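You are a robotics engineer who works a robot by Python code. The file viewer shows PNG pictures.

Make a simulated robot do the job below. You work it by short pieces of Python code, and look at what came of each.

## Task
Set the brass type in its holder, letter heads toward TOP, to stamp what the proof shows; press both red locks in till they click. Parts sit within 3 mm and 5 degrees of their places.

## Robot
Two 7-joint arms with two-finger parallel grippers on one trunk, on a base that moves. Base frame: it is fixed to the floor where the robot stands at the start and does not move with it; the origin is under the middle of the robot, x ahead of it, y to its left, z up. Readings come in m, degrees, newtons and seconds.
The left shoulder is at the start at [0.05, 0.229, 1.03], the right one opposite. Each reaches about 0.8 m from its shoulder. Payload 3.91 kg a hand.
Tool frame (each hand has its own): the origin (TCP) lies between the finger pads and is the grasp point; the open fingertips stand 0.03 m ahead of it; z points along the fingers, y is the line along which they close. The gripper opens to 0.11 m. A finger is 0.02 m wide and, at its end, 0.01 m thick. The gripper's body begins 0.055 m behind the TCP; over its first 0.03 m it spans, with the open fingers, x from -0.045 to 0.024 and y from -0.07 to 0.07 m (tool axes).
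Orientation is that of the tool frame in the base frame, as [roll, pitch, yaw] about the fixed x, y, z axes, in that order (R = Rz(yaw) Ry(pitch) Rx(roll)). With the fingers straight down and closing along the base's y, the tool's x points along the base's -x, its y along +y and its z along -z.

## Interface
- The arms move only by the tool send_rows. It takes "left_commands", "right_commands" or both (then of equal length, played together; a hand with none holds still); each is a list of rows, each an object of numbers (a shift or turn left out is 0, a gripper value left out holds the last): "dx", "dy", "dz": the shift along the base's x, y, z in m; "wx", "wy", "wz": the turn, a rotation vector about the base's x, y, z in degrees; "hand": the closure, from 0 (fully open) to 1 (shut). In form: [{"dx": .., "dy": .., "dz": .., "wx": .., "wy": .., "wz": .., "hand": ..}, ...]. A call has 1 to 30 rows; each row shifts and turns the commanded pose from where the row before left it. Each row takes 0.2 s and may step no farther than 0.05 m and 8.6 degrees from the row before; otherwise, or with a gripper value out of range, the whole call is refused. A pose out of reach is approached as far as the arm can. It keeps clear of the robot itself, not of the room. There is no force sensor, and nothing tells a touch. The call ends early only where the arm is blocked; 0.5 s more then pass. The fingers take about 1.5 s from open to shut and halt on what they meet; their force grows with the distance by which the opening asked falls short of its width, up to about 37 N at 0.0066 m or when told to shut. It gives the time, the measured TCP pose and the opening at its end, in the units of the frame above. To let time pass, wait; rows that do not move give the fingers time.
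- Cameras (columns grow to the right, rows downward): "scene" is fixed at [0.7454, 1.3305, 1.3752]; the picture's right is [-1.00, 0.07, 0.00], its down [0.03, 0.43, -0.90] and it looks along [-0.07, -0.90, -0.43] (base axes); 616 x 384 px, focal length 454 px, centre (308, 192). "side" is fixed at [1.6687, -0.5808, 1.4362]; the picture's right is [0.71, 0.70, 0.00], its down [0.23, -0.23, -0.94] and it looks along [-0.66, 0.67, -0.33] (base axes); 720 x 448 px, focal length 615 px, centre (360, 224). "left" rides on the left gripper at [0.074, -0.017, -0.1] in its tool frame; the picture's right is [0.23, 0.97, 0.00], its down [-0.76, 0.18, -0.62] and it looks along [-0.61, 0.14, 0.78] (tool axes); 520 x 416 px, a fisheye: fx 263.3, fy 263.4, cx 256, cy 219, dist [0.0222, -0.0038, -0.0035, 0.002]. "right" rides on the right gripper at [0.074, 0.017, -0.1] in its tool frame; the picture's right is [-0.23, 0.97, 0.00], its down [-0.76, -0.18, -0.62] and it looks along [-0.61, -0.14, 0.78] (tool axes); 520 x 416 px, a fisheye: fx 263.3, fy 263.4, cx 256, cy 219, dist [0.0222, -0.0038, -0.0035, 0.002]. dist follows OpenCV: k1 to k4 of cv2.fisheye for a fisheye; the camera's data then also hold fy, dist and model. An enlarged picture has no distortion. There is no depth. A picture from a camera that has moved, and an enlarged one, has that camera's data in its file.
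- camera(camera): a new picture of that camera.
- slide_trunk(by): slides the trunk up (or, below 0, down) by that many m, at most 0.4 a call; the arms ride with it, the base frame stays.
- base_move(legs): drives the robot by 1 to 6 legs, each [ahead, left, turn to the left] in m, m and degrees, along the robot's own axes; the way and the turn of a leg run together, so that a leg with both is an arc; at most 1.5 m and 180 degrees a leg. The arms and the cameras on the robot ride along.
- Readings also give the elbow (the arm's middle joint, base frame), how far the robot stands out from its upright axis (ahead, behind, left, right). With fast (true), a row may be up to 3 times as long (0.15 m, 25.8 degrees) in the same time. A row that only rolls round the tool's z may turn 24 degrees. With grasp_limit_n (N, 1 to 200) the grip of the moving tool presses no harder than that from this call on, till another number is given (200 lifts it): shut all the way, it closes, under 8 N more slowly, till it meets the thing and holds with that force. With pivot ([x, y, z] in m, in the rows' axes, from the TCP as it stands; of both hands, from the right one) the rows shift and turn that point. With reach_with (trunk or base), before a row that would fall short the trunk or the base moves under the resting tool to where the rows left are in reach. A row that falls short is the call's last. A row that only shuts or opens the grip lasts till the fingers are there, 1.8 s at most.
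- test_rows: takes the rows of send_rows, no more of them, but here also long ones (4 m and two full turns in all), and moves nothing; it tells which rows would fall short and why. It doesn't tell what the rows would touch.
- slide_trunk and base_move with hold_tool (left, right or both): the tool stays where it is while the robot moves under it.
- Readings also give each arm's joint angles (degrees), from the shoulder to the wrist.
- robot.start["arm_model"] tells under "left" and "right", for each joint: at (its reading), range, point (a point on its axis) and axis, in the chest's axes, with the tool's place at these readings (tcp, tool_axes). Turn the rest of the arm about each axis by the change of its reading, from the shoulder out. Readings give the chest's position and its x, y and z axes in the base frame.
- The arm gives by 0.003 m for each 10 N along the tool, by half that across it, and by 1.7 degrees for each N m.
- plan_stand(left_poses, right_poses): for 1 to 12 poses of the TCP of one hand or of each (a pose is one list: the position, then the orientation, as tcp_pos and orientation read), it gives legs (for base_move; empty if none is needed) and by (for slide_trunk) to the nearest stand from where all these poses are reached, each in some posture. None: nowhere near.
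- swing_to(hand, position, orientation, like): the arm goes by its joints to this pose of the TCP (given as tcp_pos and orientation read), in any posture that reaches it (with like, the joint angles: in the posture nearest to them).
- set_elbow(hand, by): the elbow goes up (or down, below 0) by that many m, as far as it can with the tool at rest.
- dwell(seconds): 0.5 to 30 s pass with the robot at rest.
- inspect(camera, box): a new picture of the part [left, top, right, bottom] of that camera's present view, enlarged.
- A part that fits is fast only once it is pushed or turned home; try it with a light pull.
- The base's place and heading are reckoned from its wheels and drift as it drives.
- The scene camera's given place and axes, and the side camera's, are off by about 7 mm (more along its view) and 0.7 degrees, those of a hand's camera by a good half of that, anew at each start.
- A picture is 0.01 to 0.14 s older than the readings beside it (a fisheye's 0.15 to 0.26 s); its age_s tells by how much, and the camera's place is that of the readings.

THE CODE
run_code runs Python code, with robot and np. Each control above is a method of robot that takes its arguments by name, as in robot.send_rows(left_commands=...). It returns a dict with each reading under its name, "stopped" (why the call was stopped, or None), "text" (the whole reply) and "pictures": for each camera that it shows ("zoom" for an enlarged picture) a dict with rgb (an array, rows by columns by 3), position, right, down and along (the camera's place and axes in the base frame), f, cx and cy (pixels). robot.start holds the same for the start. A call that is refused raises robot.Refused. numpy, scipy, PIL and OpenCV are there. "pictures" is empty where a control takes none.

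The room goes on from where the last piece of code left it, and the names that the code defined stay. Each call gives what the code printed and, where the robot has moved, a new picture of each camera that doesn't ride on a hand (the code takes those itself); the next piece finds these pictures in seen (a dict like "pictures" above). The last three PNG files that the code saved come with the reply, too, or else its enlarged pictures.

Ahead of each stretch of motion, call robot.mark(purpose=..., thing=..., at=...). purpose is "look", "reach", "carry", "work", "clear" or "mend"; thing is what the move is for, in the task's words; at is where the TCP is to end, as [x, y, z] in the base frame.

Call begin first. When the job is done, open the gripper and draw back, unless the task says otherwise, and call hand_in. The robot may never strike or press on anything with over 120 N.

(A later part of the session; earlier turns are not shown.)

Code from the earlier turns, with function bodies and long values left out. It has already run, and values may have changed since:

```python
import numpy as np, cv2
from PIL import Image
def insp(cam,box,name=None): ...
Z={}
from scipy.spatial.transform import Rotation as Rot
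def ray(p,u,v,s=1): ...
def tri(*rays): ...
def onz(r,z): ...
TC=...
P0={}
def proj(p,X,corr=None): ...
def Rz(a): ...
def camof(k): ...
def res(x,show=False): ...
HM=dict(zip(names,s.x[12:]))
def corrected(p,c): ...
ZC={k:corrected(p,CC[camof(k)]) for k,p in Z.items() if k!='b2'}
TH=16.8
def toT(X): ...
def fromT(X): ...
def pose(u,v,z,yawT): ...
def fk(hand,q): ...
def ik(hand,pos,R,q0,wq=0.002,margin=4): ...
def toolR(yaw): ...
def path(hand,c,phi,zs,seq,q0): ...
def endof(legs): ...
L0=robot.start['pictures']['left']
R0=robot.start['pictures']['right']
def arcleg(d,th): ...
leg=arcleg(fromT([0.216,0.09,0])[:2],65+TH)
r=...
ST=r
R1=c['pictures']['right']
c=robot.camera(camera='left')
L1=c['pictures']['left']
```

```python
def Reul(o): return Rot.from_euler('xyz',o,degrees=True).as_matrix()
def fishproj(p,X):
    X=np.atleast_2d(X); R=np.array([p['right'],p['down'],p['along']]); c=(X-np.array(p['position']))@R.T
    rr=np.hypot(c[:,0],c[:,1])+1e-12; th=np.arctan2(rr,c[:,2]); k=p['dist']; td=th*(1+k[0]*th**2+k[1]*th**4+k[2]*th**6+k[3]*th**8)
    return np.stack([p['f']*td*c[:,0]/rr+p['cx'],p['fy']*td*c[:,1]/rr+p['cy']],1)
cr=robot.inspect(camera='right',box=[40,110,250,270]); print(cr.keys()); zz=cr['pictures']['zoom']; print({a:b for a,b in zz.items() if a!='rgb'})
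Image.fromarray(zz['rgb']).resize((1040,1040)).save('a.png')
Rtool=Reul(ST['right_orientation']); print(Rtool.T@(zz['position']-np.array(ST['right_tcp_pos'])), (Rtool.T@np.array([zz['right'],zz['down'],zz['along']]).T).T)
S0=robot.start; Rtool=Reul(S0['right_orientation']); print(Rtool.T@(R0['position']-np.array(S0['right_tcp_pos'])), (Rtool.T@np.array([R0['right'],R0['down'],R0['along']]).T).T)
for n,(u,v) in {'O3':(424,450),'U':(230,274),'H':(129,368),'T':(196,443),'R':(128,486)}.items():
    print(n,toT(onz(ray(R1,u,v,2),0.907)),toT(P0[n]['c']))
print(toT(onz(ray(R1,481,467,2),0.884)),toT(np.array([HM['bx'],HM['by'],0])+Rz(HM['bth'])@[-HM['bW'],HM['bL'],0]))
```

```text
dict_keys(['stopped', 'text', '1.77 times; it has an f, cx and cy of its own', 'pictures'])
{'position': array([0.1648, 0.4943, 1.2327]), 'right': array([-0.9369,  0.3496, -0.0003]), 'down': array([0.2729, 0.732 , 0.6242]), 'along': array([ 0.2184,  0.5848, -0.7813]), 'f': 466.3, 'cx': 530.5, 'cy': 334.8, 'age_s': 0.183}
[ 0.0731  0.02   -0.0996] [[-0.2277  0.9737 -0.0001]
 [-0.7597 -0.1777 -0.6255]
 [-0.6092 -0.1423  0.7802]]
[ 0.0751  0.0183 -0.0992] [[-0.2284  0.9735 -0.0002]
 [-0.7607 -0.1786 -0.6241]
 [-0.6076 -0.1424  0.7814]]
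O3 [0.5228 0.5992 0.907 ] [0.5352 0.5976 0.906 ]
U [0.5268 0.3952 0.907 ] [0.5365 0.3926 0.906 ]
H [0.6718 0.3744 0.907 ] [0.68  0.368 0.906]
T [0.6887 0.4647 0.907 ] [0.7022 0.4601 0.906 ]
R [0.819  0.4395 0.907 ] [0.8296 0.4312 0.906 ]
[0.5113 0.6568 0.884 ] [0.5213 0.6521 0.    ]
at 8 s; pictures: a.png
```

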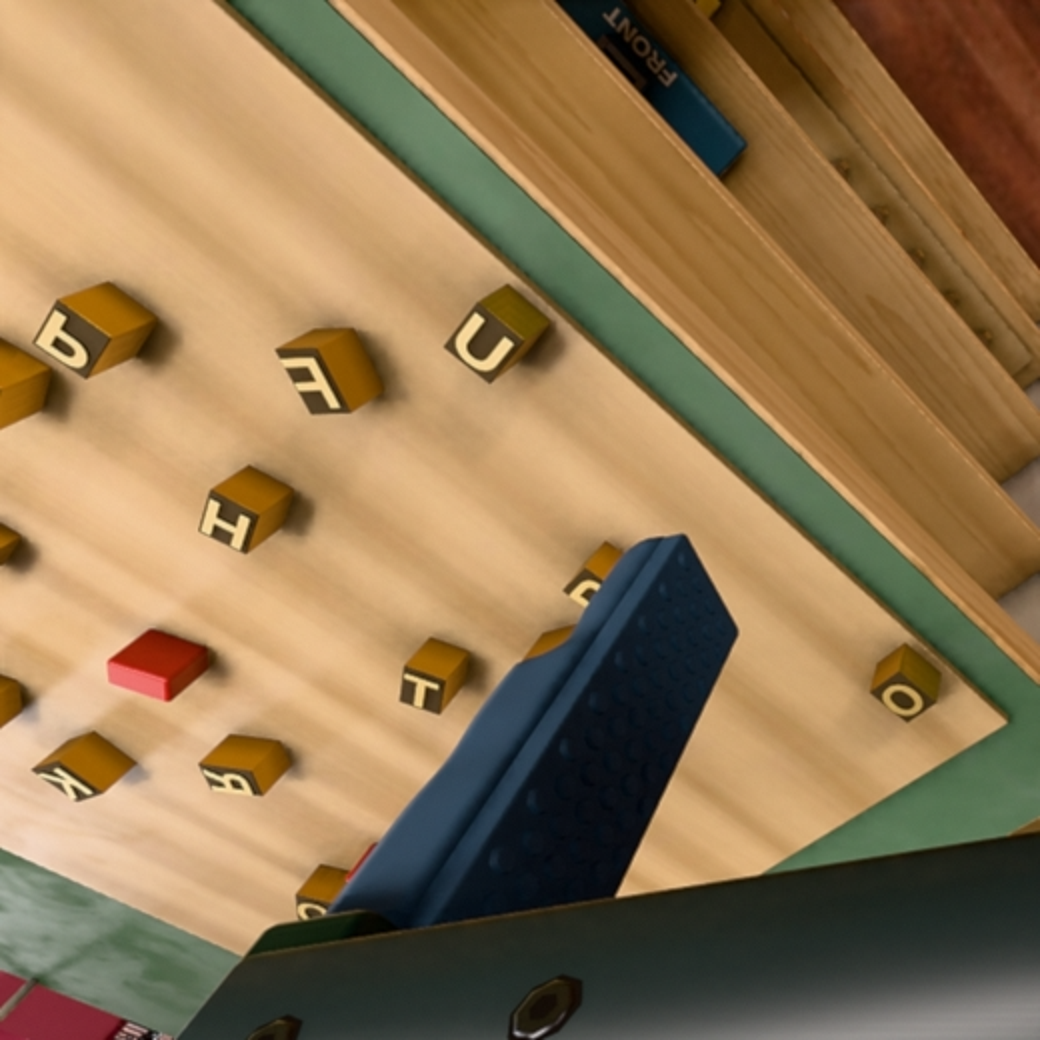

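```python
PC={}
for n,p in P0.items():
    c=toT(p['c']); PC[n]=dict(u=c[0],v=c[1],th=p['th']-TH,w=p['w'],d=0.0238,h=p['h'])
def rect(pic,n,z,half=0.015,N=200):
    p=PC[n]; g=np.linspace(half,-half,N); A,Bq=np.meshgrid(g,g,indexing='ij') # rows: +head axis up; cols: left = +w axis
    X=np.stack([A.ravel(),Bq.ravel(),np.zeros(N*N)],1)@Rz(p['th']).T+[p['u'],p['v'],z]
    uv=proj(pic,X@Rz(TH).T)-0.5
    return cv2.remap(pic['rgb'],uv[:,0].reshape(N,N).astype('f4'),uv[:,1].reshape(N,N).astype('f4'),cv2.INTER_CUBIC)
tiles=[]
for n,(k,c) in TC.items():
    t=rect(ZC[k],n,0.884+PC[n]['h']+0.001).copy(); cv2.putText(t,n,(3,20),0,0.7,(0,0,255),2); tiles.append(t)
Image.fromarray(np.vstack([np.hstack(tiles[i*6:i*6+6]) for i in range(4)])).save('a.png')
```

```text
at 8 s; pictures: a.png
```

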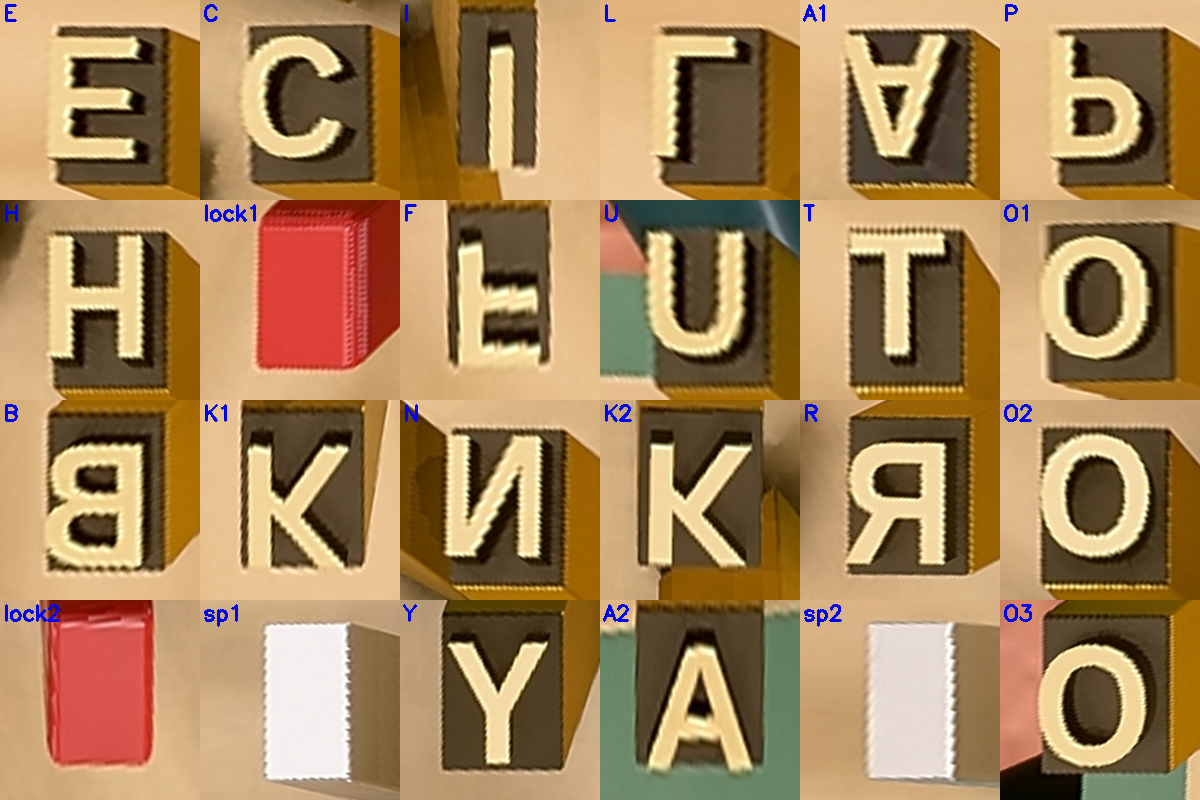

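```python
for n in ('A1','F','K1','K2'): PC[n]['th']+=180
for n in PC: PC[n]['th']=(PC[n]['th']+180)%360-180
ODO=dict(t=np.array([0.011,-0.004,0.0]),th=0.0)   # table = Rz(-TH+th) base + t
def B2T(X): return Rz(-TH+ODO['th'])@np.asarray(X,float)+ODO['t']
def T2B(X): return Rz(TH-ODO['th'])@(np.asarray(X,float)-ODO['t'])
CMD=dict(p=np.array(ST['right_tcp_pos'],float),yaw=ST['right_orientation'][2]+360,hand=0.0)
LOG=[]
def hand_of(op): return float(np.clip(1-op/0.11,0,1))
def cur(): return np.r_[B2T(CMD['p']),CMD['yaw']-TH+ODO['th']]
def rows_to(wps,hands=None):
    rows=[];p=CMD['p'].copy();y=CMD['yaw']
    for i,w in enumerate(wps):
        q=T2B(w[:3]); yy=w[3]+TH-ODO['th']; d=q-p
        row=dict(dx=float(d[0]),dy=float(d[1]),dz=float(d[2]),wz=float(yy-y))
        if hands is not None and hands[i] is not None: row['hand']=float(hands[i])
        rows.append(row);p=q;y=yy
    return rows,p,y
def send(wps,hands=None,quiet=False,**kw):
    global ST
    rows,p,y=rows_to(wps,hands)
    for i in range(0,len(rows),30):
        r=robot.send_rows(right_commands=rows[i:i+30],**kw); ST=r
        if r['stopped']: break
    CMD['p']=p;CMD['yaw']=y
    for row in rows:
        if 'hand' in row: CMD['hand']=row['hand']
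    LOG.append((p.copy(),y,r))
    o=r['right_orientation']
    extra={k:v for k,v in r.items() if k not in robot.start}
    if not quiet or r['stopped'] or extra:
        print('t',r['clock'],'cmd',cur(),'err mm',np.round(Rz(-TH)@(np.array(r['right_tcp_pos'])-p)*1e3,1),'ori',o[:2],round((o[2]-y+180)%360-180,2),'open',r['right_opening'],'elbow',B2T(r['right_elbow']),'q',r['right_joint angles'],'chest z',r['chest position'][2],r['stopped'] or '',extra or '')
    return r
def glide(goal,ztop=None,vmax=0.047,wmax=8.4,nmin=3,up0=0.0,start=None):
    # smooth path from the present command to goal (u,v,z,yaw); arches up to ztop; up0: first rise straight up by this much
    a=cur() if start is None else np.array(start,float); b=np.array(goal,float)
    s=np.linspace(0,1,2001); L=np.linalg.norm(b[:2]-a[:2])
    P=a+(b-a)*s[:,None]
    if ztop is not None:
        k=min(0.5,0.10/max(L,1e-3))
        f=lambda x: np.sqrt(1-(1-np.clip(x,0,1))**2)
        z0=a[2]+up0
        P[:,2]=np.where(s<0.5,z0+(ztop-z0)*f(s/k),b[2]+(ztop-b[2])*f((1-s)/k))
        if up0>0: P=np.vstack([a,P])
    d=np.diff(P,axis=0); c=np.r_[0,np.cumsum(np.maximum(np.linalg.norm(d[:,:3],axis=1)/vmax,np.abs(d[:,3])/wmax))]
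    for n in range(nmin,80):
        t=(np.arange(n)+0.5)/n; m=min(0.5,2.5/n); v=np.minimum(1,np.minimum(t,1-t)/m+0.1); v=v/v.sum()*c[-1]
        if v.max()<=1: break
    cs=np.cumsum(v)
    return [np.array([np.interp(x,c,P[:,j]) for j in range(4)]) for x in cs]
def mark(purpose,thing,T): robot.mark(purpose=purpose,thing=thing,at=[round(float(x),4) for x in T2B(T[:3])])
p=PC['B']; goal=[p['u'],p['v'],0.99,p['th']+90]
w=glide(goal); print(len(w),cur(),goal)
print(robot.test_rows(right_commands=rows_to(w)[0])['text'])
mark('reach','brass type B',goal)
r=send(w,[hand_of(0.11+(0.04-0.11)*min(1,(i+1)/6)) for i in range(len(w))])
c=robot.camera(camera='right'); R1=c['pictures']['right']; Image.fromarray(R1['rgb']).resize((1040,832)).save('a.png')
```

```text
10 [  0.3597   0.48     1.133  245.9   ] [np.float64(0.5960731348361155), np.float64(0.4801630080863166), 0.99, np.float64(182.90373405334253)]
every row is in reach
t 10.1 cmd [  0.5961   0.4802   0.99   182.9037] err mm [ 0.9  0.7 -0.4] ori [179.9, -0.1] -0.1 open 0.0403 elbow [0.7144 0.2091 1.2292] q [85.4, 36.1, -95.9, 87.1, -93.3, 81.0, -65.5] chest z 1.2487  {"right joints allow a turn about the tool's z of": [240.0, -100.0]}
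at 10 s; pictures: scene, side, a.png
```

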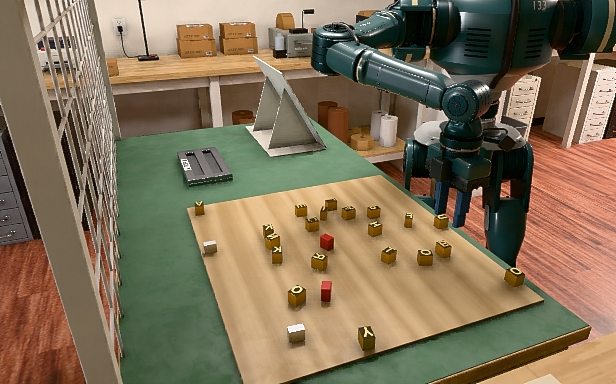

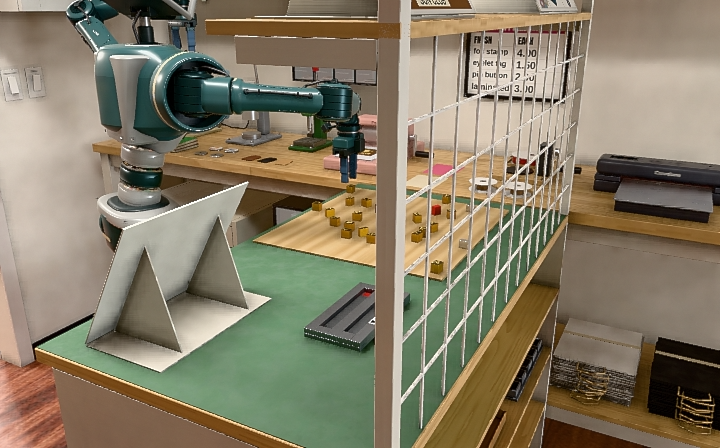

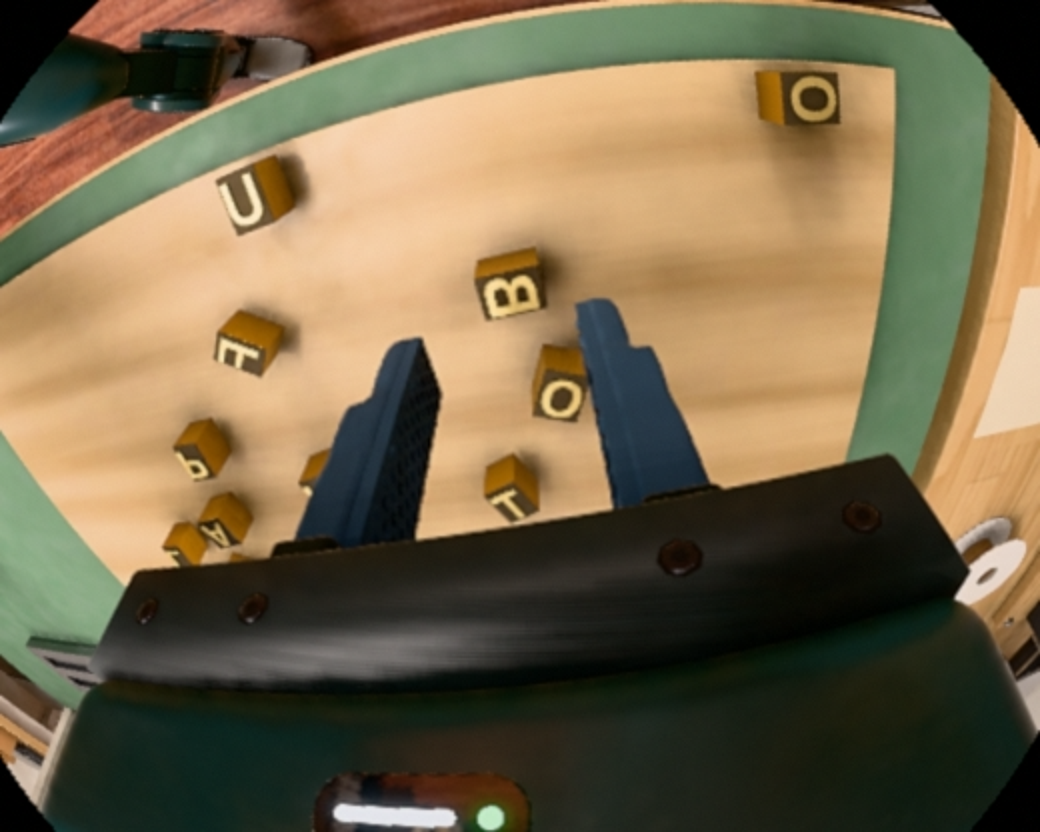

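```python
al=np.array([-0.6082,-0.1424,0.7809]); al/=np.linalg.norm(al); ri=np.array([-0.2280,0.9736,0]); ri-=al*(ri@al); ri/=np.linalg.norm(ri); dn=np.cross(al,ri)
EXT0=dict(c=np.array([0.074,0.0173,-0.1]),R=np.array([ri,dn,al])); EXT=dict(c=EXT0['c'].copy(),R=EXT0['R'].copy()); print(EXT0)
FISH=dict(f=263.3,fy=263.4,cx=256.,cy=219.,dist=np.array([0.0222,-0.0038,-0.0035,0.002]))
def camT(pT,RT,ext=None):
    e=ext or EXT; R=e['R']@RT.T
    return dict(position=pT+RT@e['c'],right=R[0],down=R[1],along=R[2])
def toolnow():
    c=cur(); return c[:3],toolR(c[3])
def zoom_at(X,pad=6,minsz=0):
    cam=dict(FISH,**camT(*toolnow())); uv=fishproj(cam,X); lo=uv.min(0)-pad; hi=uv.max(0)+pad
    c=(lo+hi)/2; s=np.maximum((hi-lo)/2,minsz/2); lo=np.maximum(c-s,0); hi=np.minimum(c+s,[520,416])
    return robot.inspect(camera='right',box=[int(lo[0]),int(lo[1]),int(np.ceil(hi[0])),int(np.ceil(hi[1]))])['pictures']['zoom']
ZB=dict(z=0.884)
def corners(p,z0):
    return np.array([[a*p['d']/2,b*p['w']/2,c*p['h']] for a in(-1,1) for b in(-1,1) for c in (0,1)])@Rz(p['th']).T+[p['u'],p['v'],z0]
VIEWS=[]
def newview(name,pics):
    v=dict(name=name,pics=pics,st=ST,cmd=dict(p=CMD['p'].copy(),yaw=CMD['yaw']),stand=STAND); VIEWS.append(v); return v
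STAND=1
pics=[zoom_at(corners(PC[n],0.884),pad=14,minsz=80) for n in ('B','O1','T','U','F','O3')]
pT,RT=toolnow(); pics.append(zoom_at(np.array([[a*0.012,b*0.035,c] for a in(-1,1) for b in(-1,1) for c in (0,0.03)])@RT.T+pT))
v=newview('B0',pics); print([p['f'] for p in pics])
Image.fromarray(np.vstack([np.hstack([p['rgb'] for p in pics[:3]]),np.hstack([p['rgb'] for p in pics[3:6]])])).save('a.png')
Image.fromarray(pics[-1]['rgb']).resize((1040,1040),Image.BICUBIC).save('b.png')
```

```text
{'c': array([ 0.074 ,  0.0173, -0.1   ]), 'R': array([[-0.228 ,  0.9737, -0.    ],
       [-0.7603, -0.1781, -0.6247],
       [-0.6082, -0.1424,  0.7809]])}
[1517.6, 1626.4, 1649.0, 1020.0, 1200.1, 719.9, 792.6]
at 10 s; pictures: a.png, b.png
```

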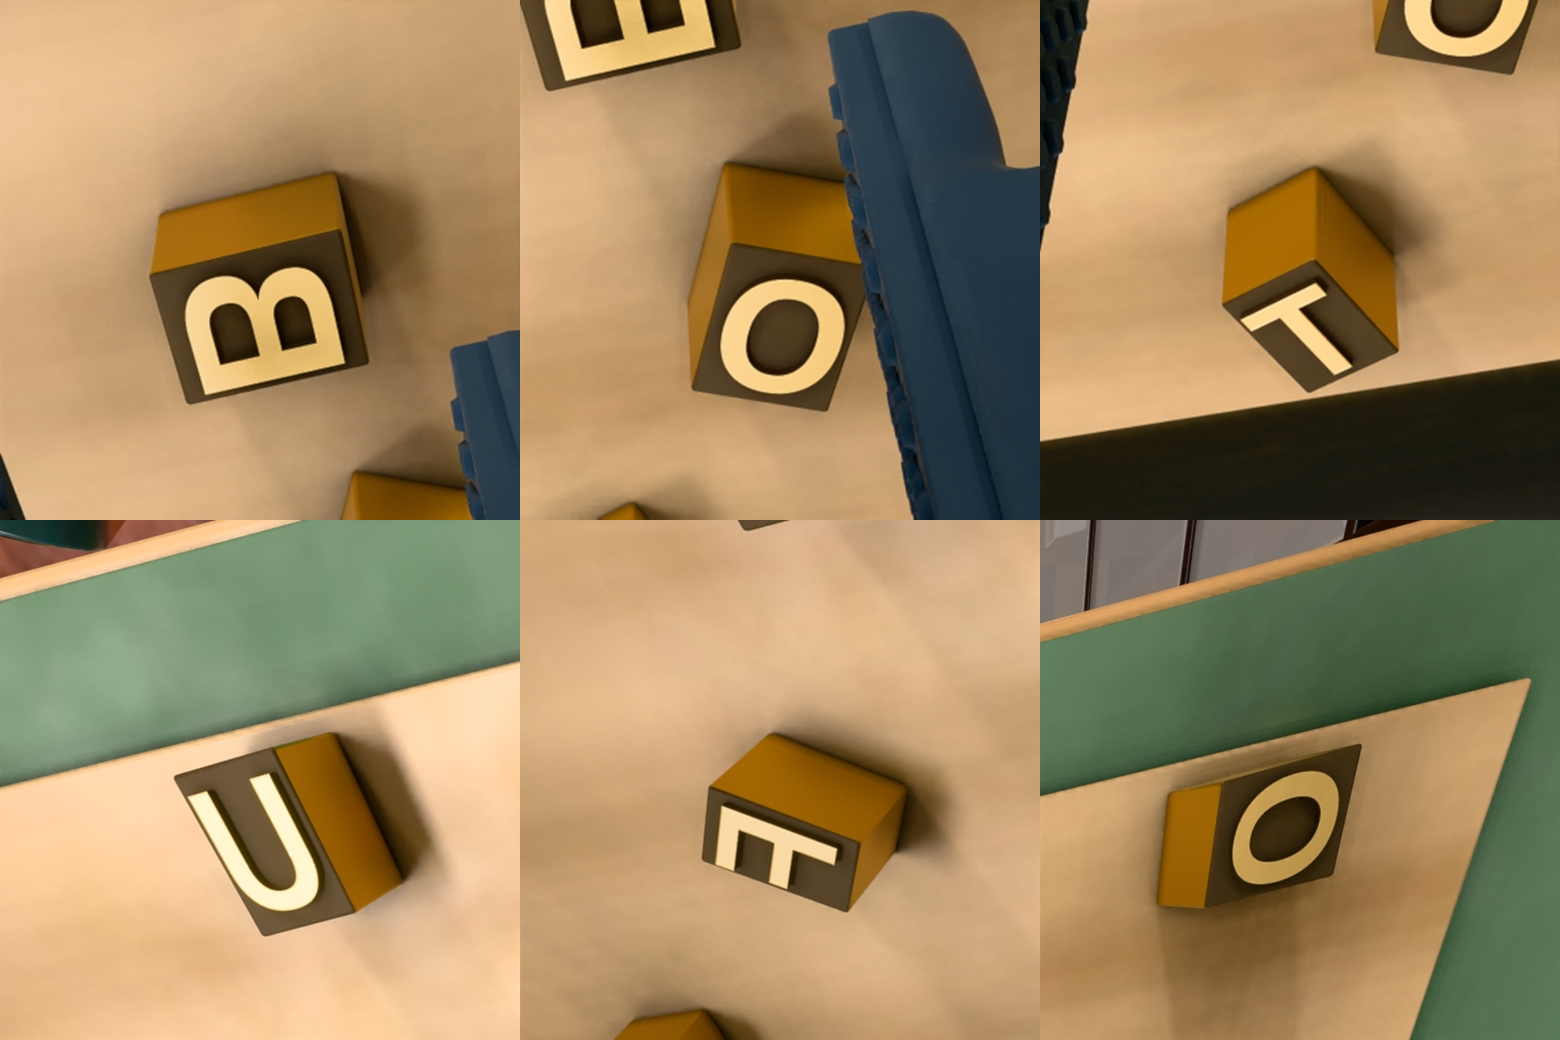

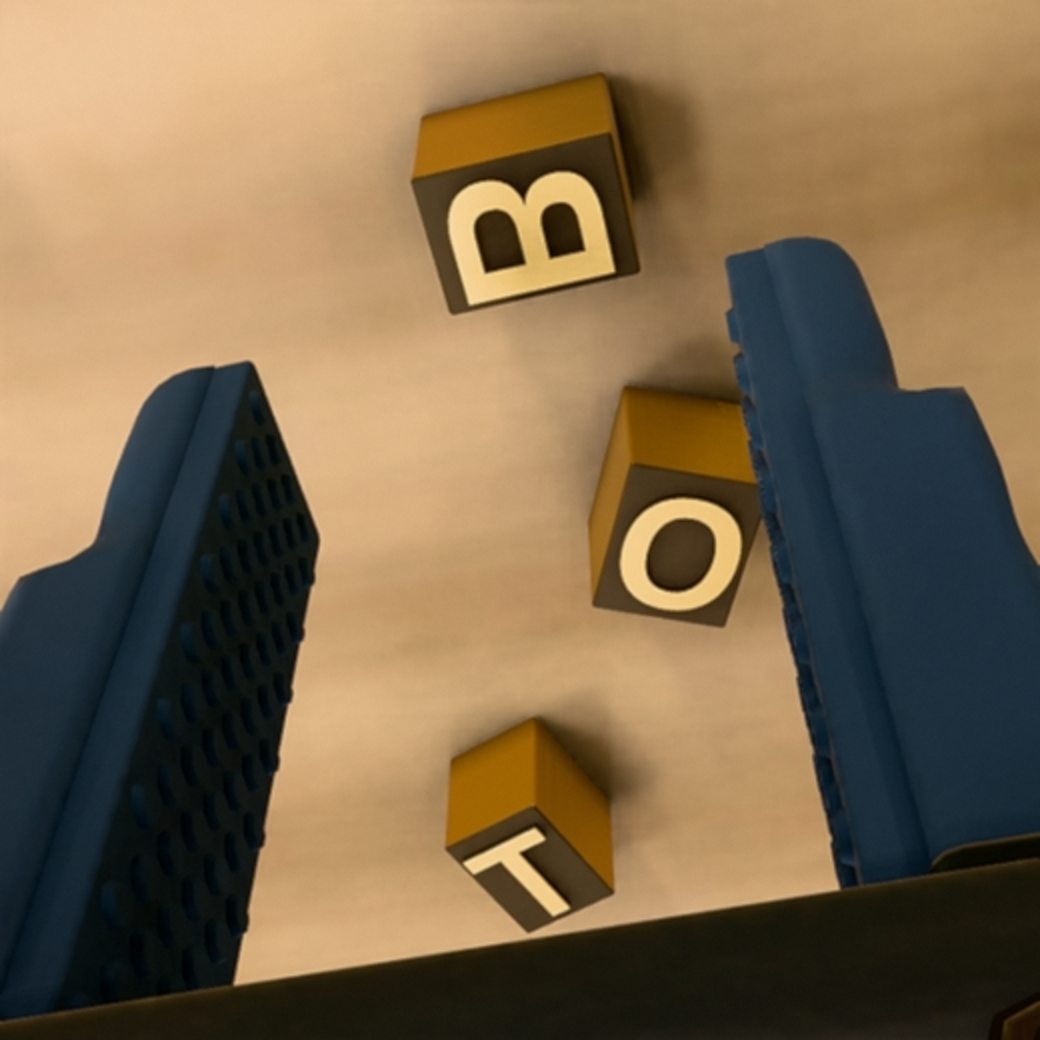

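```python
from scipy.ndimage import map_coordinates, gaussian_filter
# ---------- parameters (mm-free SI, angles in degrees) ----------
P={};PR={}
def setp(k,v,sig=None,mean=None):
    P[k]=float(v)
    if sig is not None: PR[k]=(float(v if mean is None else mean),sig)
for a in 'xyz': setp('e'+a,0,0.004); setp('er'+a,0,0.45)
setp('d',0.024,0.001); setp('h',0.022,0.001); setp('hs',0.02,0.002); setp('hl',0.0245,0.002); setp('dl',0.0238,0.002); setp('zb',0.884,0.004)
def letter(n): return 'lock' if 'lock' in n else 'sp' if 'sp' in n else n[0]
for n,p in PC.items():
    setp(n+'.u',p['u'],0.002); setp(n+'.v',p['v'],0.002); setp(n+'.th',p['th'],3); setp('w'+letter(n),p['w'],0.001)
setp('s1.u',0.011,0.02); setp('s1.v',-0.004,0.02); setp('s1.th',0,2)
setp('fw',0.01,0.002); setp('fg',0.0007,0.001); setp('fz',0.03,0.0005)
def dims(n,P):
    l=letter(n); return np.array([P['dl'] if l=='lock' else P['d'],P['w'+l],P['hl'] if l=='lock' else P['hs'] if l=='sp' else P['h']])
def rv(a,b,c): return cv2.Rodrigues(np.radians(np.array([a,b,c],float)))[0]
def Rz(a):
    c,s=np.cos(np.radians(a)),np.sin(np.radians(a)); return np.array([[c,-s,0],[s,c,0],[0,0,1.]])
FLIP=np.diag([1.,-1,-1])
def toolR(y): return Rz(y)@FLIP
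def getext(P): return dict(c=EXT0['c']+[P['ex'],P['ey'],P['ez']],R=EXT0['R']@rv(P['erx'],P['ery'],P['erz']).T)
def viewtool(v,P):
    s='s%d.'%v['stand']; k=v['name']+'.'; Q=Rz(-TH+P[s+'th'])
    return Q@v['p']+[P[s+'u']+P[k+'x'],P[s+'v']+P[k+'y'],P[k+'z']], rv(P[k+'rx'],P[k+'ry'],P[k+'rz'])@Q@v['R']
def viewcam(v,P):
    p,R=viewtool(v,P); e=getext(P); return p+R@e['c'],e['R']@R.T
def regview(v):
    st=v['st']; pic=v['pics'][0]; Rc=np.array([pic['right'],pic['down'],pic['along']])
    R1=(EXT0['R'].T@Rc).T; R2=Reul(st['right_orientation']); R=Rot.from_matrix([R1,R2]).mean().as_matrix()
    v['p2']=np.array(pic['position'])-R@EXT0['c']; v['p']=(v['p2']+np.array(st['right_tcp_pos']))/2; v['R']=R; v['op']=st['right_opening']
    for a in 'xyz': setp(v['name']+'.'+a,0,0.0006); setp(v['name']+'.r'+a,0,0.06)
    v['meas']={}; v.setdefault('pts',[])
# unit box edges with the two faces that meet there
BE=[];BN=[]
for ax in range(3):
    o=[i for i in range(3) if i!=ax]
    for s1 in(-1,1):
        for s2 in(-1,1):
            a=np.zeros(3);a[o[0]]=s1;a[o[1]]=s2;b=a.copy();a[ax]=-1;b[ax]=1
            BE.append([a/2,b/2]); n1=np.zeros(3);n1[o[0]]=s1;n2=np.zeros(3);n2[o[1]]=s2;BN.append([n1,n2])
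BE=np.array(BE);BN=np.array(BN)
def objbox(o,v,P):
    # centre, rotation, size in the table frame.  o: 'B' on board, 'B@h' held, 'B@s' set in the holder
    n,_,w=o.partition('@'); D=dims(n,P)
    if w=='': return np.array([P[n+'.u'],P[n+'.v'],P['zb']+D[2]/2]),Rz(P[n+'.th']),D
    if w=='s':
        Q=Rz(P['H.th']); return np.array([P['H_u'],P['H_v'],P['H_z']]),Q,D
def objsegs(o,v,P):
    c,R,D=objbox(o,v,P); return (BE*D)@R.T+c
def objvis(o,v,P,cam):
    c,R,D=objbox(o,v,P); S=objsegs(o,v,P); d=cam-S.mean(1); d/=np.linalg.norm(d,axis=1)[:,None]
    f=np.einsum('ijk,ik->ij',BN@R.T,d); ok=(f.max(1)>0.05)&((np.abs(f).min(1)>0.10)|(BE[:,:,2].min(1)>0))
    w=np.where(BE[:,:,2].max(1)<0,0.4,1.0); return ok,w
def gripboxes(v,P):
    p,R=viewtool(v,P); h=v['op']/2; out=[]
    for s in(-1,1):
        out.append((p+R@[0,s*(h+0.0052),0.0],R,np.array([0.0225,0.0115,0.062])))
        out.append((p+R@[0,s*(h+0.009),-0.025],R,np.array([0.025,0.019,0.064])))
    out.append((p+R@[-0.0105,0,-0.085],R,np.array([0.073,0.15,0.064])))
    return out
def occluded(cam,X,boxes,grow=0.0):
    occ=np.zeros(len(X),bool)
    for c,R,D in boxes:
        o=(cam-c)@R; d=(X-cam)@R; h=D/2+grow
        with np.errstate(divide='ignore',invalid='ignore'): t1=(-h-o)/d;t2=(h-o)/d
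        tn=np.minimum(t1,t2).max(1);tf=np.maximum(t1,t2).min(1); occ|=(tn<tf)&(tn<0.999)&(tf>0)
    return occ
def picproj(pic,cam,Rc,X):
    c=(X-cam)@Rc.T; return np.stack([pic['f']*c[...,0]/c[...,2]+pic['cx'],pic['f']*c[...,1]/c[...,2]+pic['cy']],-1),c[...,2]
def measure(v,o,rng,others=()):
    # rng: search range in m
    cam,Rc=viewcam(v,P); S=objsegs(o,v,P); ok,wt=objvis(o,v,P,cam); boxes=gripboxes(v,P)
    for q in others:
        if q!=o: boxes+=occboxes(q,v,P)
    out=[]
    for i in np.where(ok)[0]:
        L=np.linalg.norm(S[i,1]-S[i,0]); n=int(np.clip(L/0.0018,6,30)); m=min(0.2,0.0018/L); t=np.linspace(m,1-m,n); X=S[i,0]+(S[i,1]-S[i,0])*t[:,None]
        X=X[~occluded(cam,X,boxes,0.0004)]
        if o=='holder' and len(X): X=X[~occluded(cam,X,occboxes(o,v,P),-0.0002)]
        done=np.zeros(len(X),bool)
        for pic in sorted(v['pics'],key=lambda p:-p['f']):
            if not len(X): break
            if 'g' not in pic: pic['g']=gaussian_filter(pic['rgb'].astype('f4'),(0.7,0.7,0))
            uv,z=picproj(pic,cam,Rc,X); H_,W_=pic['rgb'].shape[:2]; k=max(2.5,rng*pic['f']/np.median(z))
            sel=(~done)&(z>0.02)&(uv[:,0]>k+3)&(uv[:,0]<W_-k-3)&(uv[:,1]>k+3)&(uv[:,1]<H_-k-3)
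            if not sel.any(): continue
            done|=sel; uv2,_=picproj(pic,cam,Rc,X[sel]+(S[i,1]-S[i,0])*1e-3); U=uv[sel]; T=uv2-U; T/=np.linalg.norm(T,axis=1)[:,None]; N=np.stack([-T[:,1],T[:,0]],1)
            off=np.arange(-k-1,k+1.01,0.5); al_=np.arange(-3,3.1,1.5)
            G=U[:,None,None]+N[:,None,None]*off[None,:,None,None]+T[:,None,None]*al_[None,None,:,None]-0.5
            I=np.stack([map_coordinates(pic['g'][...,ch],[G[...,1],G[...,0]],order=1,mode='nearest').mean(2) for ch in range(3)],-1)
            g=np.linalg.norm(I[:,2:]-I[:,:-2],axis=2); of=off[1:-1]
            pk=np.zeros_like(g,bool); pk[:,1:-1]=(g[:,1:-1]>=g[:,:-2])&(g[:,1:-1]>g[:,2:])
            sc=np.where(pk,np.minimum(g,18)*np.exp(-0.5*(of/(0.7*k))**2)+0.02*g,0); j=sc.argmax(1)
            for a in range(len(U)):
                jj=j[a]
                if sc[a,jj]<=0 or g[a,jj]<2.0: continue
                y0,y1,y2=g[a,jj-1:jj+2]; dlt=0.5*(y0-y2)/(y0-2*y1+y2-1e-9); q=U[a]+N[a]*(of[jj]+0.5*dlt)
                out.append((i,(q[0]-pic['cx'])/pic['f'],(q[1]-pic['cy'])/pic['f'],wt[i]*min(1,g[a,jj]/8)/np.hypot(0.45/pic['f'],0.0003)))
    v['meas'][o]=np.array(out).reshape(-1,4)
def occboxes(o,v,P):
    c,R,D=objbox(o,v,P); out=[(c,R,D)]
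    if letter(o.split('@')[0]) not in('sp','lock'): out.append((c+R@[0,0,D[2]/2+0.0006],R,np.array([0.018,D[1]-0.004,0.0012])))
    return out
def viewres(v,P):
    cam,Rc=viewcam(v,P); r=[]
    for o,m in v['meas'].items():
        if not len(m): continue
        S=(objsegs(o,v,P)-cam)@Rc.T; n=np.cross(S[:,0],S[:,1]); n/=np.linalg.norm(n[:,:2],axis=1)[:,None]; n=n[m[:,0].astype(int)]
        r.append((n[:,0]*m[:,1]+n[:,1]*m[:,2]+n[:,2])*m[:,3]*0.6)
    if v['pts']:
        e=getext(P)
        for (sx,sy),x,y,sg in v['pts']:
            c=e['R']@(np.array([sx*P['fw'],sy*(v['op']/2+P['fg']),P['fz']])-e['c']); r.append(np.array([c[0]/c[2]-x,c[1]/c[2]-y])/sg)
    return np.concatenate(r) if r else np.zeros(0)
class Rec(dict):
    def __getitem__(s,k): s.used.add(k); return dict.__getitem__(s,k)
def scale(k): return 0.3 if k.split('.')[-1] in('th','rx','ry','rz','erx','ery','erz') else 0.001
COV={}
def solve(views,free=None,iters=6,fixed=()):
    deps=[]
    for v in views:
        R_=Rec(P);R_.used=set();viewres(v,R_);deps.append(R_.used)
    keys=sorted(k for k in set().union(*deps) if (free is None or free(k)) and k not in fixed); ix={k:i for i,k in enumerate(keys)}; sc=np.array([scale(k) for k in keys])
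    for it in range(iters):
        A=np.zeros((len(keys),)*2);b=np.zeros(len(keys)); rs=[]
        for v,dp in zip(views,deps):
            r=viewres(v,P); ks=[k for k in dp if k in ix]; J=np.zeros((len(r),len(ks))); rs.append(r)
            for j,k in enumerate(ks):
                o=P[k];P[k]=o+scale(k)*1e-2;J[:,j]=(viewres(v,P)-r)/1e-2;P[k]=o
            c=max(1.0,1.5*np.median(np.abs(r))) if len(r) else 1; w=1/(1+(r/c)**2); ii=[ix[k] for k in ks]
            A[np.ix_(ii,ii)]+=J.T@(J*w[:,None]); b[ii]-=J.T@(w*r)
        for k,i in ix.items():
            m,sg=PR.get(k,(P[k],scale(k)*100)); A[i,i]+=(sc[i]/sg)**2; b[i]-=(P[k]-m)*sc[i]/sg**2
        dx=np.linalg.solve(A,b)
        for k,i in ix.items(): P[k]+=dx[i]*sc[i]
        if np.abs(dx).max()<0.005: break
    C=np.linalg.inv(A)
    for k,i in ix.items(): COV[k]=np.sqrt(C[i,i])*sc[i]
    return [round(float(np.median(np.abs(r))),2) if len(r) else None for r in rs]
def show(*ks): print('  '.join('%s %.2f(%.2f)'%(k,P[k]*(1 if scale(k)>0.1 else 1e3),COV.get(k,0)*(1 if scale(k)>0.1 else 1e3)) for k in ks))
def draw(v,objs,fn,idx=None,up=1,cols=3):
    cam,Rc=viewcam(v,P); ims=[]
    for pi,pic in enumerate(v['pics']):
        if idx is not None and pi not in idx: continue
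        im=cv2.resize(pic['rgb'],None,fx=up,fy=up,interpolation=cv2.INTER_CUBIC).copy()
        for o in objs:
            S=objsegs(o,v,P); ok,_=objvis(o,v,P,cam); uv,z=picproj(pic,cam,Rc,S)
            for i in np.where(ok&(z.min(1)>0.01))[0]:
                a,b=[tuple(np.clip(np.round((q*up-0.5)*16),-1e7,1e7).astype(int).tolist()) for q in uv[i]]; cv2.line(im,a,b,(0,255,255),1,cv2.LINE_AA,4)
            for m in v['meas'].get(o,[]):
                x,y=(m[1]*pic['f']+pic['cx'])*up,(m[2]*pic['f']+pic['cy'])*up
                if 0<=x<im.shape[1] and 0<=y<im.shape[0]: cv2.circle(im,(int(x),int(y)),1,(255,0,255),-1)
        ims.append(im)
    cols=min(cols,len(ims))
    while len(ims)%cols: ims.append(np.zeros_like(ims[0]))
    Image.fromarray(np.vstack([np.hstack(ims[i:i+cols]) for i in range(0,len(ims),cols)])).save(fn)
def addpt(v,pic,which,u,vv,s=1,sg=0.001): v['pts'].append((which,(u/s-pic['cx'])/pic['f'],(vv/s-pic['cy'])/pic['f'],sg))
v=VIEWS[0]; regview(v); pf=v['pics'][-1]
addpt(v,pf,(1,-1),249,361,2); addpt(v,pf,(-1,-1),319,541,2); addpt(v,pf,(1,1),726,257,2)
print(solve([v],iters=5)); show('ex','ey','ez','erx','ery','erz','fw','fg','fz')
draw(v,['B','O1','T','U','F','O3'],'a.png',idx=range(6))
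```

```text
[0.09]
ex -3.60(1.90)  ey 1.03(1.15)  ez 0.59(3.05)  erx -0.02(0.39)  ery -0.14(0.42)  erz 0.04(0.25)  fw 10.08(0.26)  fg 1.59(0.51)  fz 29.99(0.50)
at 10 s; pictures: a.png
```

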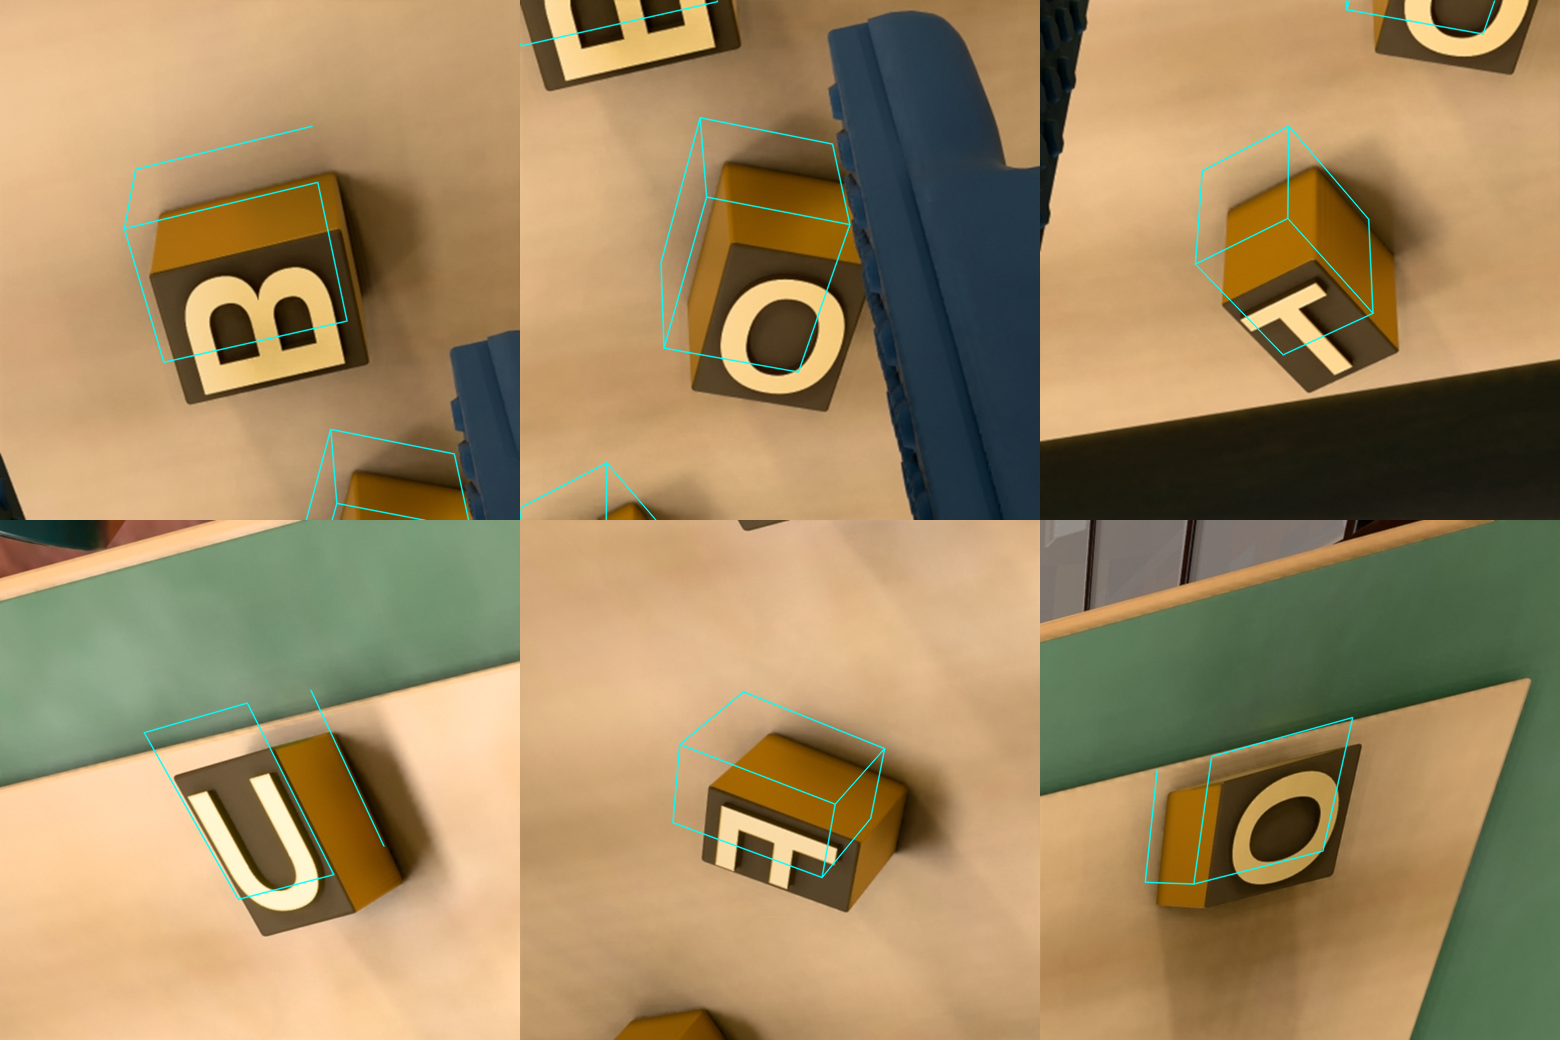

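```python
def score(v,objs):
    cam,Rc=viewcam(v,P); tot=0
    for o in objs:
        S=objsegs(o,v,P); ok,wt=objvis(o,v,P,cam); S=S[ok]; t=np.linspace(0.1,0.9,8); X=S[:,None,0]+(S[:,None,1]-S[:,None,0])*t[None,:,None]
        for pic in v['pics']:
            uv,z=picproj(pic,cam,Rc,X)
            if 'gx' not in pic:
                g=gaussian_filter(pic['rgb'].astype('f4'),(pic['f']/500,pic['f']/500,0)); pic['gy'],pic['gx']=[q*pic['f']/500 for q in np.gradient(g,axis=(0,1))]
            T=uv[:,-1]-uv[:,0]; T/=np.linalg.norm(T,axis=1)[:,None]+1e-9; H_,W_=pic['rgb'].shape[:2]
            ins=(uv[...,0]>0)&(uv[...,0]<W_-1)&(uv[...,1]>0)&(uv[...,1]<H_-1)&(z>0)
            if not ins.any(): continue
            i=np.clip(uv[...,1].astype(int),0,H_-1); j=np.clip(uv[...,0].astype(int),0,W_-1)
            g=np.linalg.norm(-pic['gx'][i,j]*T[:,None,1,None]+pic['gy'][i,j]*T[:,None,0,None],axis=-1); tot+=(np.minimum(g,10)*ins).sum()
    return tot
def coarse(v,objs,ku,kv,rng=0.008,step=0.0008):
    a,b=P[ku],P[kv]; best=(-1,a,b)
    for du in np.arange(-rng,rng+1e-9,step):
        for dv in np.arange(-rng,rng+1e-9,step):
            P[ku]=a+du;P[kv]=b+dv;s=score(v,objs)
            if s>best[0]: best=(s,P[ku],P[kv])
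    P[ku],P[kv]=best[1:]; return np.round([(P[ku]-a)*1e3,(P[kv]-b)*1e3],1)
ONB=list(PC)
objs=['B','O1','T','U','F','O3']
print(coarse(v,objs,'s1.u','s1.v'))
for rng in (0.0015,0.001,0.0005):
    for o in objs: measure(v,o,rng,ONB)
    print(solve([v]))
va=dict(name='A0',pics=[zz],st={'right_tcp_pos':[0.1939,0.5641,1.133],'right_orientation':[180,-0.1,-97.3],'right_opening':0.1099},stand=1); regview(va); VIEWS.insert(0,va)
addpt(va,zz,(1,-1),683,535,2,0.0015); addpt(va,zz,(-1,-1),739,633,2,0.0015)
draw(va,ONB,'b.png',up=2)
oa=['U','F','H','P','T','R','O3','K2']
for rng in (0.003,0.002,0.001):
    for o in oa: measure(va,o,rng,ONB)
    print(solve([va,v]))
show('ex','ey','ez','erx','ery','erz','fw','fg','fz'); show('s1.u','s1.v','s1.th','zb','d','h','wB','wO','wT','wU','wF'); show('B.u','B.v','B.th')
draw(v,objs,'a.png',idx=range(6)); draw(va,oa,'c.png',up=2)
```

```text
[-6.4 -2.4]
[0.28]
[0.25]
[0.21]
[0.43, 0.23]
[0.42, 0.23]
[0.38, 0.23]
ex -6.08(0.49)  ey 0.98(0.26)  ez 3.17(0.91)  erx 0.02(0.07)  ery 0.20(0.08)  erz 0.28(0.15)  fw 9.76(0.12)  fg 1.13(0.17)  fz 29.92(0.49)
s1.u 1.10(2.36)  s1.v -3.17(3.23)  s1.th -0.23(0.29)  zb 881.76(1.23)  d 24.25(0.07)  h 21.70(0.12)  wB 18.02(0.07)  wO 18.39(0.09)  wT 17.29(0.13)  wU 17.01(0.08)  wF 15.35(0.09)
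B.u 594.95(0.71)  B.v 480.26(0.72)  B.th 92.89(0.32)
at 10 s; pictures: b.png, a.png, c.png
```

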